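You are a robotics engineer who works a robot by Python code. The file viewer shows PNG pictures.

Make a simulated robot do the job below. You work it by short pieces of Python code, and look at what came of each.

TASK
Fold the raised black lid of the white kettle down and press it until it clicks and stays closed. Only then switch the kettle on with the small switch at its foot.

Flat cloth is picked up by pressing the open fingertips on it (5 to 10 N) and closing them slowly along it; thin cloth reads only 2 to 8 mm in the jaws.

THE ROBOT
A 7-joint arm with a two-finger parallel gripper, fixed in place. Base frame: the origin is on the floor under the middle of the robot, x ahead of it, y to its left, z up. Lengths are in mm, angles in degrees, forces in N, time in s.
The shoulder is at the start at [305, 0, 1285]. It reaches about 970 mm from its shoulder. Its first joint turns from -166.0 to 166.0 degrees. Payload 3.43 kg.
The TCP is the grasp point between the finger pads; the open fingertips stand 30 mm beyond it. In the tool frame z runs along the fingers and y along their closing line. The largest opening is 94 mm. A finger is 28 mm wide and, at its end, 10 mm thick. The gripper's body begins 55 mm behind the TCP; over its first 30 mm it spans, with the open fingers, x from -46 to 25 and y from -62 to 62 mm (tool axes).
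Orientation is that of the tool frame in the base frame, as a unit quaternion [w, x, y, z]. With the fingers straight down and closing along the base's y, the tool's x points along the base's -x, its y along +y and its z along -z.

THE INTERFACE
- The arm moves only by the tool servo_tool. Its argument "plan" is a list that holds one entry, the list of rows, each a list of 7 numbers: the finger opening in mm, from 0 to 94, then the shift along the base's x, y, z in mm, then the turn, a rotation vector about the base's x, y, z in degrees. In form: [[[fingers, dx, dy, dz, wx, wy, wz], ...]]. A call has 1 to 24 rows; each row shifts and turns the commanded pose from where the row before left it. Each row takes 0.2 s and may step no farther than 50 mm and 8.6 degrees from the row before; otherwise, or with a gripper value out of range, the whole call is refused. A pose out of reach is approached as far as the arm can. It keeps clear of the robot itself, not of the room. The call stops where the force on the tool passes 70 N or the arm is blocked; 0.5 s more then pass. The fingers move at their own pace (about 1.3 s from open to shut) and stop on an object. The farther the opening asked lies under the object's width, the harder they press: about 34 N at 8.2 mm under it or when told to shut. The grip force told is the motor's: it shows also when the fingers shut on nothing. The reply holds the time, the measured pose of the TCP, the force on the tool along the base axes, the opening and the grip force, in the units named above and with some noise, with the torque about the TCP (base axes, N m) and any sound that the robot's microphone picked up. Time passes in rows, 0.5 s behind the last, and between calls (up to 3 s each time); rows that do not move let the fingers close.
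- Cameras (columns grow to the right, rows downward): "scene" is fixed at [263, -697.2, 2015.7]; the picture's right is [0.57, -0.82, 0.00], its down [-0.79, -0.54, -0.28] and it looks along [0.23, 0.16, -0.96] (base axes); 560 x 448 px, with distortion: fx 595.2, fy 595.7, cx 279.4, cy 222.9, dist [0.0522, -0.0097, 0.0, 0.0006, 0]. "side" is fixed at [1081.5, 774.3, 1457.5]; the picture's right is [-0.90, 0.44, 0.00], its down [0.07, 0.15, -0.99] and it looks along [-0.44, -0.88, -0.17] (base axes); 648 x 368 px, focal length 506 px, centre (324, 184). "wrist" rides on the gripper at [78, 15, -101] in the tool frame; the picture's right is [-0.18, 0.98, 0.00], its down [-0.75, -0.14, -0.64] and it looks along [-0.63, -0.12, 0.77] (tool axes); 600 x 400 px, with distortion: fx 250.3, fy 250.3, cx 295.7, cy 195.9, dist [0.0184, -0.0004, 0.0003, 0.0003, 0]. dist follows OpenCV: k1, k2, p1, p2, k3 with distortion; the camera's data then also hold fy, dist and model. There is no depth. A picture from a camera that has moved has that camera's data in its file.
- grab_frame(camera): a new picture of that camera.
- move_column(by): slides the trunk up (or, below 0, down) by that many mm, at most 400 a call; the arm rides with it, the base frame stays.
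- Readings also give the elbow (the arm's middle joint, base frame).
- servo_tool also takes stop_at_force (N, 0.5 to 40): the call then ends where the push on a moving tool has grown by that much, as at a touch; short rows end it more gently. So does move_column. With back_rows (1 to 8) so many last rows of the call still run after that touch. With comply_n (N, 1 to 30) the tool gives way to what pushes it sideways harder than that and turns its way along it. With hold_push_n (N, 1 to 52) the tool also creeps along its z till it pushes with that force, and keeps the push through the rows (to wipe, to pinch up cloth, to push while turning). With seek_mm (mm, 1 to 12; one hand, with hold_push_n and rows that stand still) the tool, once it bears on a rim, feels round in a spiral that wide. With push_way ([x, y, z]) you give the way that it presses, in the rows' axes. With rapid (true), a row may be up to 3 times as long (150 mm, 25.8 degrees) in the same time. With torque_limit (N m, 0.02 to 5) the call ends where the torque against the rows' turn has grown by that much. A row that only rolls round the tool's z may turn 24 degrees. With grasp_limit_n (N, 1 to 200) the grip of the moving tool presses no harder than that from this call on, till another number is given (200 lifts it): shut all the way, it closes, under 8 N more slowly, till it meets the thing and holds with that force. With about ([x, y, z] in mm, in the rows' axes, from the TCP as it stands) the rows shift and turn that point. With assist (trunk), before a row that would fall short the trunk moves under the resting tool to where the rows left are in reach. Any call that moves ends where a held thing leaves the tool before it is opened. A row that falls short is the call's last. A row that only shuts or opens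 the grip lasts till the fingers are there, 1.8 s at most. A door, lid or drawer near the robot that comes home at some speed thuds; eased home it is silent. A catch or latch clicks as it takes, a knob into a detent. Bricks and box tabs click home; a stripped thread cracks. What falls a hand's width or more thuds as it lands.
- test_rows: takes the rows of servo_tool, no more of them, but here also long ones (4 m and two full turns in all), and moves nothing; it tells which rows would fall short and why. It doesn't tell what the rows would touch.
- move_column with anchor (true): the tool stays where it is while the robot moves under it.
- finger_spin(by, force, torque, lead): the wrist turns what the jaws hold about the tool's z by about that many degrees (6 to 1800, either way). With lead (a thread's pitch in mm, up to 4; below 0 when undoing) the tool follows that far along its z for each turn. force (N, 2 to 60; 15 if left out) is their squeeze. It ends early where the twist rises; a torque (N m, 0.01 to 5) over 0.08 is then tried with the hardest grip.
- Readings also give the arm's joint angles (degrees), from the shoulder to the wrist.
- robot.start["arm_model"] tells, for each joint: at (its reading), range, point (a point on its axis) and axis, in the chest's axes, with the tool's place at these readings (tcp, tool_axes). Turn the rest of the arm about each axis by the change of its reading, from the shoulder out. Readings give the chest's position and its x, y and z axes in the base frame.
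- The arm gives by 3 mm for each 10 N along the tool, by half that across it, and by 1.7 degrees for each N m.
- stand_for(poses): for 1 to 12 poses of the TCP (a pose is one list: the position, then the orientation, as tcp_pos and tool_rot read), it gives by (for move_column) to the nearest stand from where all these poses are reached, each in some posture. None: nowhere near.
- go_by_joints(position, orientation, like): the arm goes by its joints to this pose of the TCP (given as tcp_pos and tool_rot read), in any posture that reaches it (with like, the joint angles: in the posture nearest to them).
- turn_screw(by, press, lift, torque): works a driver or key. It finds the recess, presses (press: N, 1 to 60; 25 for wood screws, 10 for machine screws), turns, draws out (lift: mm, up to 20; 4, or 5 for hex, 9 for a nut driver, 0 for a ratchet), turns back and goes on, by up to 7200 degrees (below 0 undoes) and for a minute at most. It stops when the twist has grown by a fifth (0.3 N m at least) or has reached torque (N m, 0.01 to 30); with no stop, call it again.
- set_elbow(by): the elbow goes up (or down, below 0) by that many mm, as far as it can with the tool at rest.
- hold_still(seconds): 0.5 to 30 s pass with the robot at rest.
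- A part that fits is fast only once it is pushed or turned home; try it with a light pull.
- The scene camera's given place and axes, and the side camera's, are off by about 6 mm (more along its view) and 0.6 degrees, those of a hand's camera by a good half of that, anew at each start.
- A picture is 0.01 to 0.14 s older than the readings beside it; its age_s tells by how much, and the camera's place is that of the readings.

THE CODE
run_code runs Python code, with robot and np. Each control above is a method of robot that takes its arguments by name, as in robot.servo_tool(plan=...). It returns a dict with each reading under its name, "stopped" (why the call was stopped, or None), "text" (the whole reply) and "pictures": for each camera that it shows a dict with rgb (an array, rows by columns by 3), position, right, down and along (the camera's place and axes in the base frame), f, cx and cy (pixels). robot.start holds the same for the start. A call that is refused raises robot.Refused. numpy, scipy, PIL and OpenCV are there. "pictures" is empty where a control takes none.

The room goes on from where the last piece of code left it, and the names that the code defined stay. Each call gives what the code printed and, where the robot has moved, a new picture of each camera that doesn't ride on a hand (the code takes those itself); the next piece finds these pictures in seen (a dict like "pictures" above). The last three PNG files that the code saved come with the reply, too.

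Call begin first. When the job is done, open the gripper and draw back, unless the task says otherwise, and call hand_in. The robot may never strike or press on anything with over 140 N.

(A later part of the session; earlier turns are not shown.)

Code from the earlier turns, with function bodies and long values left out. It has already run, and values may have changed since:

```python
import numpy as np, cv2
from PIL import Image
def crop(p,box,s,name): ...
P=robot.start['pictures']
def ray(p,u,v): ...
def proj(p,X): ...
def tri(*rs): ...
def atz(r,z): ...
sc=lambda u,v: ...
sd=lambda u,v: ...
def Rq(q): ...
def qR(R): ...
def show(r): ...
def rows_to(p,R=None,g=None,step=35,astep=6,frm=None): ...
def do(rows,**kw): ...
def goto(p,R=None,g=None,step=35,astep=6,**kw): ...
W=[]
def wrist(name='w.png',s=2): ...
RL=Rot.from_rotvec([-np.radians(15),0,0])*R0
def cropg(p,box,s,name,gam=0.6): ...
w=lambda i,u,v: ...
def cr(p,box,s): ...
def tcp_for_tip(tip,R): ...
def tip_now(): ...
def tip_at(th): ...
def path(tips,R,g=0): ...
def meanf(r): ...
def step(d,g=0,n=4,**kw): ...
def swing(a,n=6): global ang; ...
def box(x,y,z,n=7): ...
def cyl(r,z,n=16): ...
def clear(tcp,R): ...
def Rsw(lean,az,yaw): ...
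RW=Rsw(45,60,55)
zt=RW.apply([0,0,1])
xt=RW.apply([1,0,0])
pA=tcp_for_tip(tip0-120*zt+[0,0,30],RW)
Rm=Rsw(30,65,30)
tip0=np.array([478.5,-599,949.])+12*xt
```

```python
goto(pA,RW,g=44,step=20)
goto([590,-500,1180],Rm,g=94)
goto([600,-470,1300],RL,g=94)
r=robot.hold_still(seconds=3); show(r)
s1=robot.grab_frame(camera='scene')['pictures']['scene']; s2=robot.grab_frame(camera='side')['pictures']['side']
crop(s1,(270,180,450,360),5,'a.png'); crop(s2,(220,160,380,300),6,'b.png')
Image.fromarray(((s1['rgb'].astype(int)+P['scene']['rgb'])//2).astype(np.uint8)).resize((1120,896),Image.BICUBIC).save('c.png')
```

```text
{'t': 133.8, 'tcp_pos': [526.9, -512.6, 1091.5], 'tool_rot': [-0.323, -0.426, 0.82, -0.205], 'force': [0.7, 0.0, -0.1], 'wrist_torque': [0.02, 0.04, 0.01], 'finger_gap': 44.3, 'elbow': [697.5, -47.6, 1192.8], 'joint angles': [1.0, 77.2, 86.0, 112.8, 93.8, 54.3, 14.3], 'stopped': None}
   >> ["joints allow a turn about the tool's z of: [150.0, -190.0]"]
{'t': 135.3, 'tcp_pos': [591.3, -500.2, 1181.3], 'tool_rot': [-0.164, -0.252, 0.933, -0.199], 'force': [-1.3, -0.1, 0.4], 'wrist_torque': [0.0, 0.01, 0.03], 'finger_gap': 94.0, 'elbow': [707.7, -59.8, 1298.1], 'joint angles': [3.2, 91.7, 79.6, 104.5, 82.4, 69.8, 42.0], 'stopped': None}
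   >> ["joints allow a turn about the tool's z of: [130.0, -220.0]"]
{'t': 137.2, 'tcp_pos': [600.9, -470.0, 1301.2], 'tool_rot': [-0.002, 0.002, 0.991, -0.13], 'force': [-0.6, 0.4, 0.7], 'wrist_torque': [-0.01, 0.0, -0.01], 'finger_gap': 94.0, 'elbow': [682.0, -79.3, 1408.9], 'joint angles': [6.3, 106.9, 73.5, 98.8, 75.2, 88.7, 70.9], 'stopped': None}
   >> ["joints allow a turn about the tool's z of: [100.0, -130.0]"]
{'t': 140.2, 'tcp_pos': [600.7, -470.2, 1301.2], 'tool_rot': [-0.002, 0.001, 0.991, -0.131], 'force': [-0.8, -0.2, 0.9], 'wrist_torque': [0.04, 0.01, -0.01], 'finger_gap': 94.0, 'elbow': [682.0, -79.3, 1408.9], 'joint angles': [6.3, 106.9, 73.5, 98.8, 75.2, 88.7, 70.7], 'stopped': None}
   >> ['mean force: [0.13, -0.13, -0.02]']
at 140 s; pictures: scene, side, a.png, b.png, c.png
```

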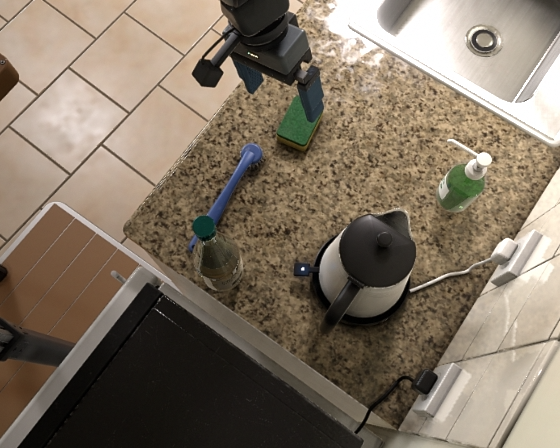

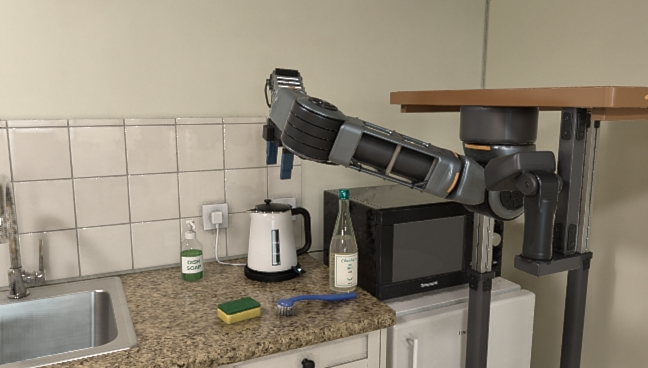

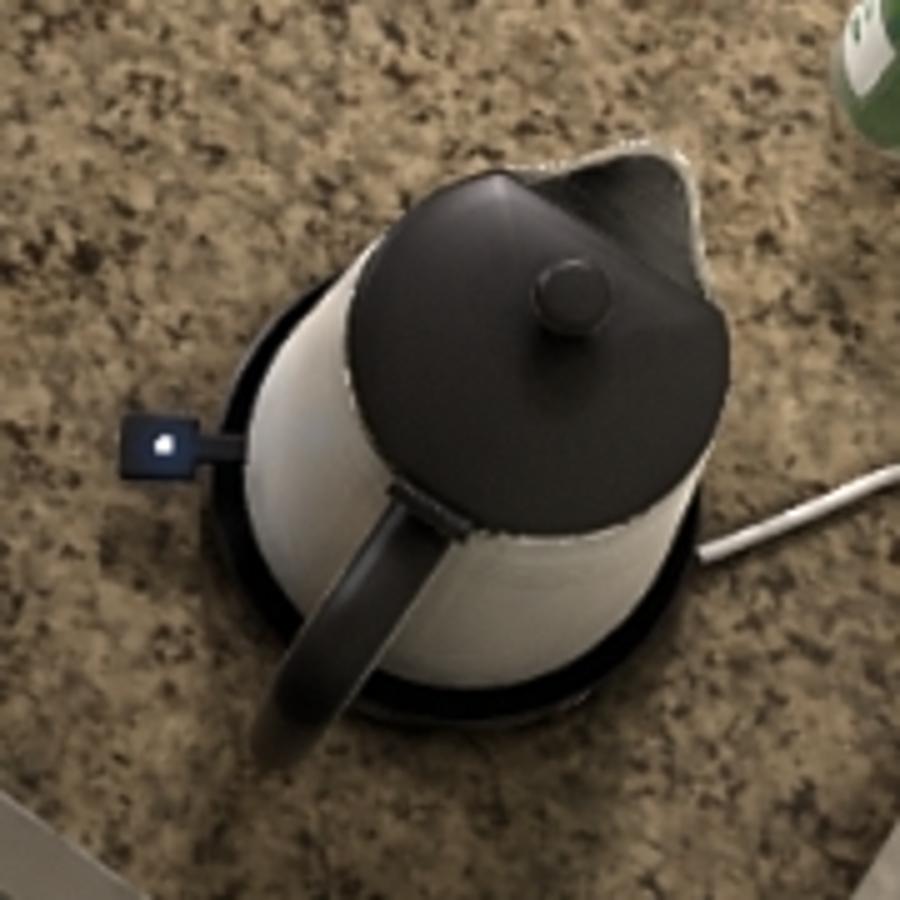

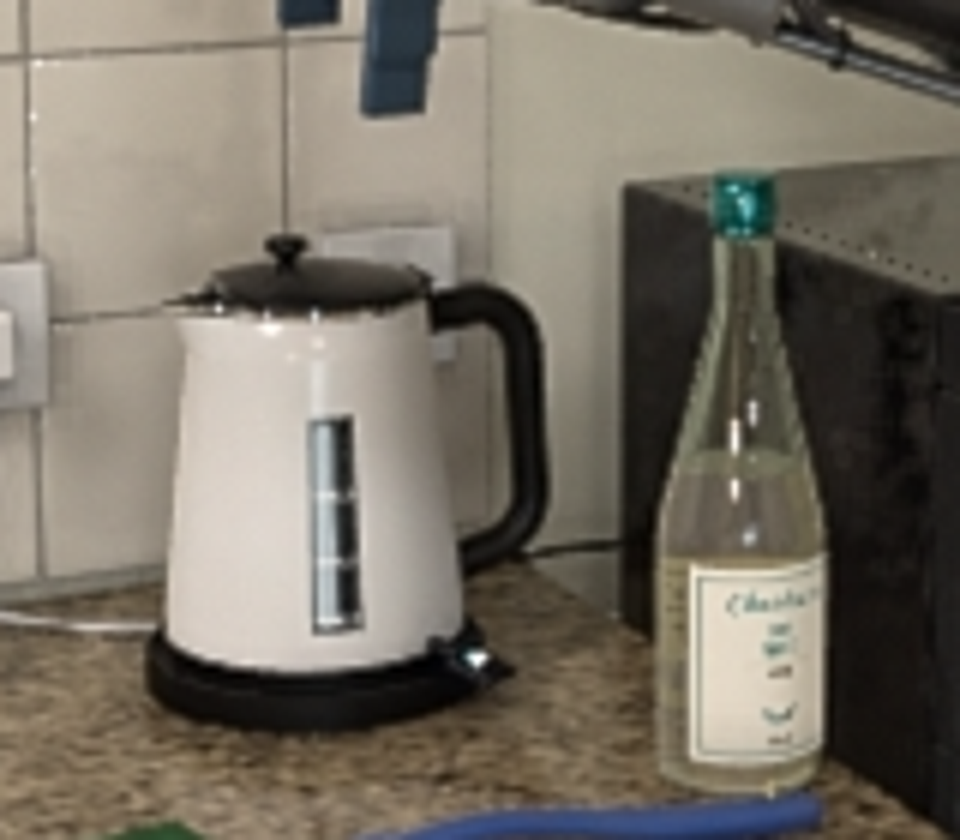

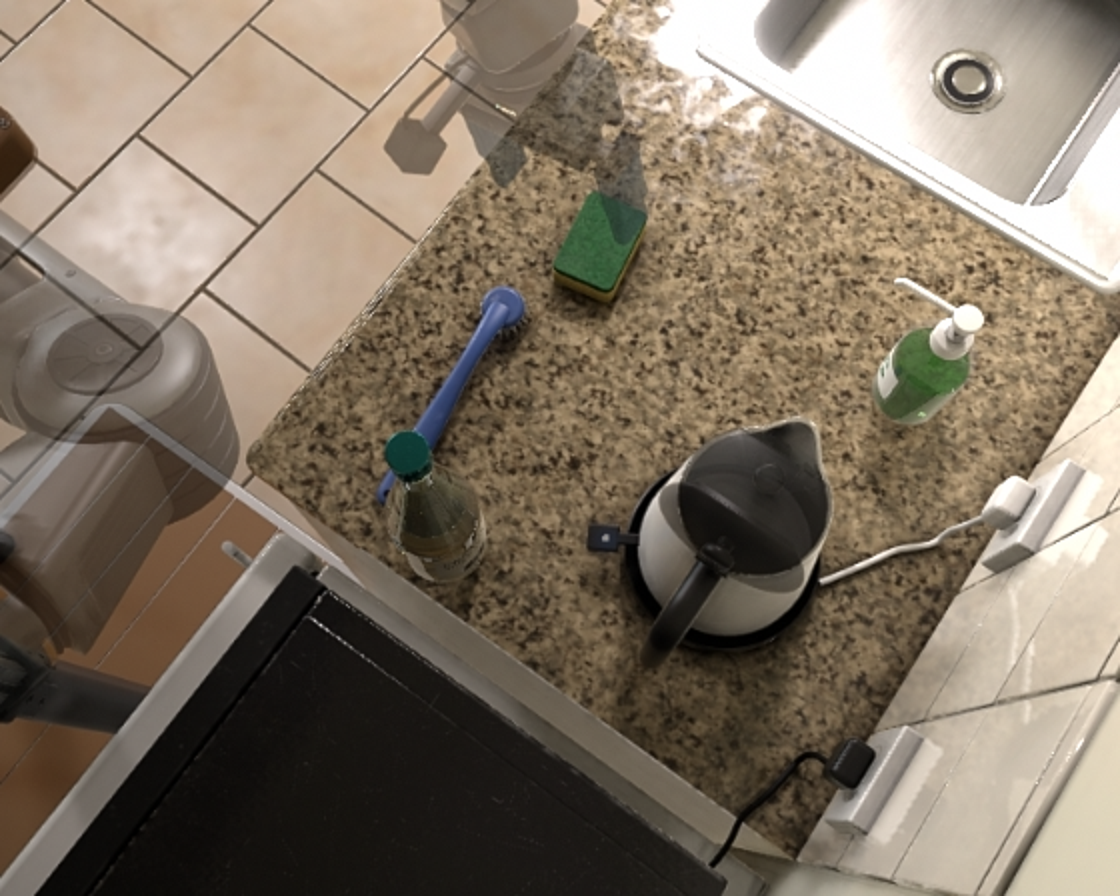

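Request:
hand_in()

```text
Handed in.
```

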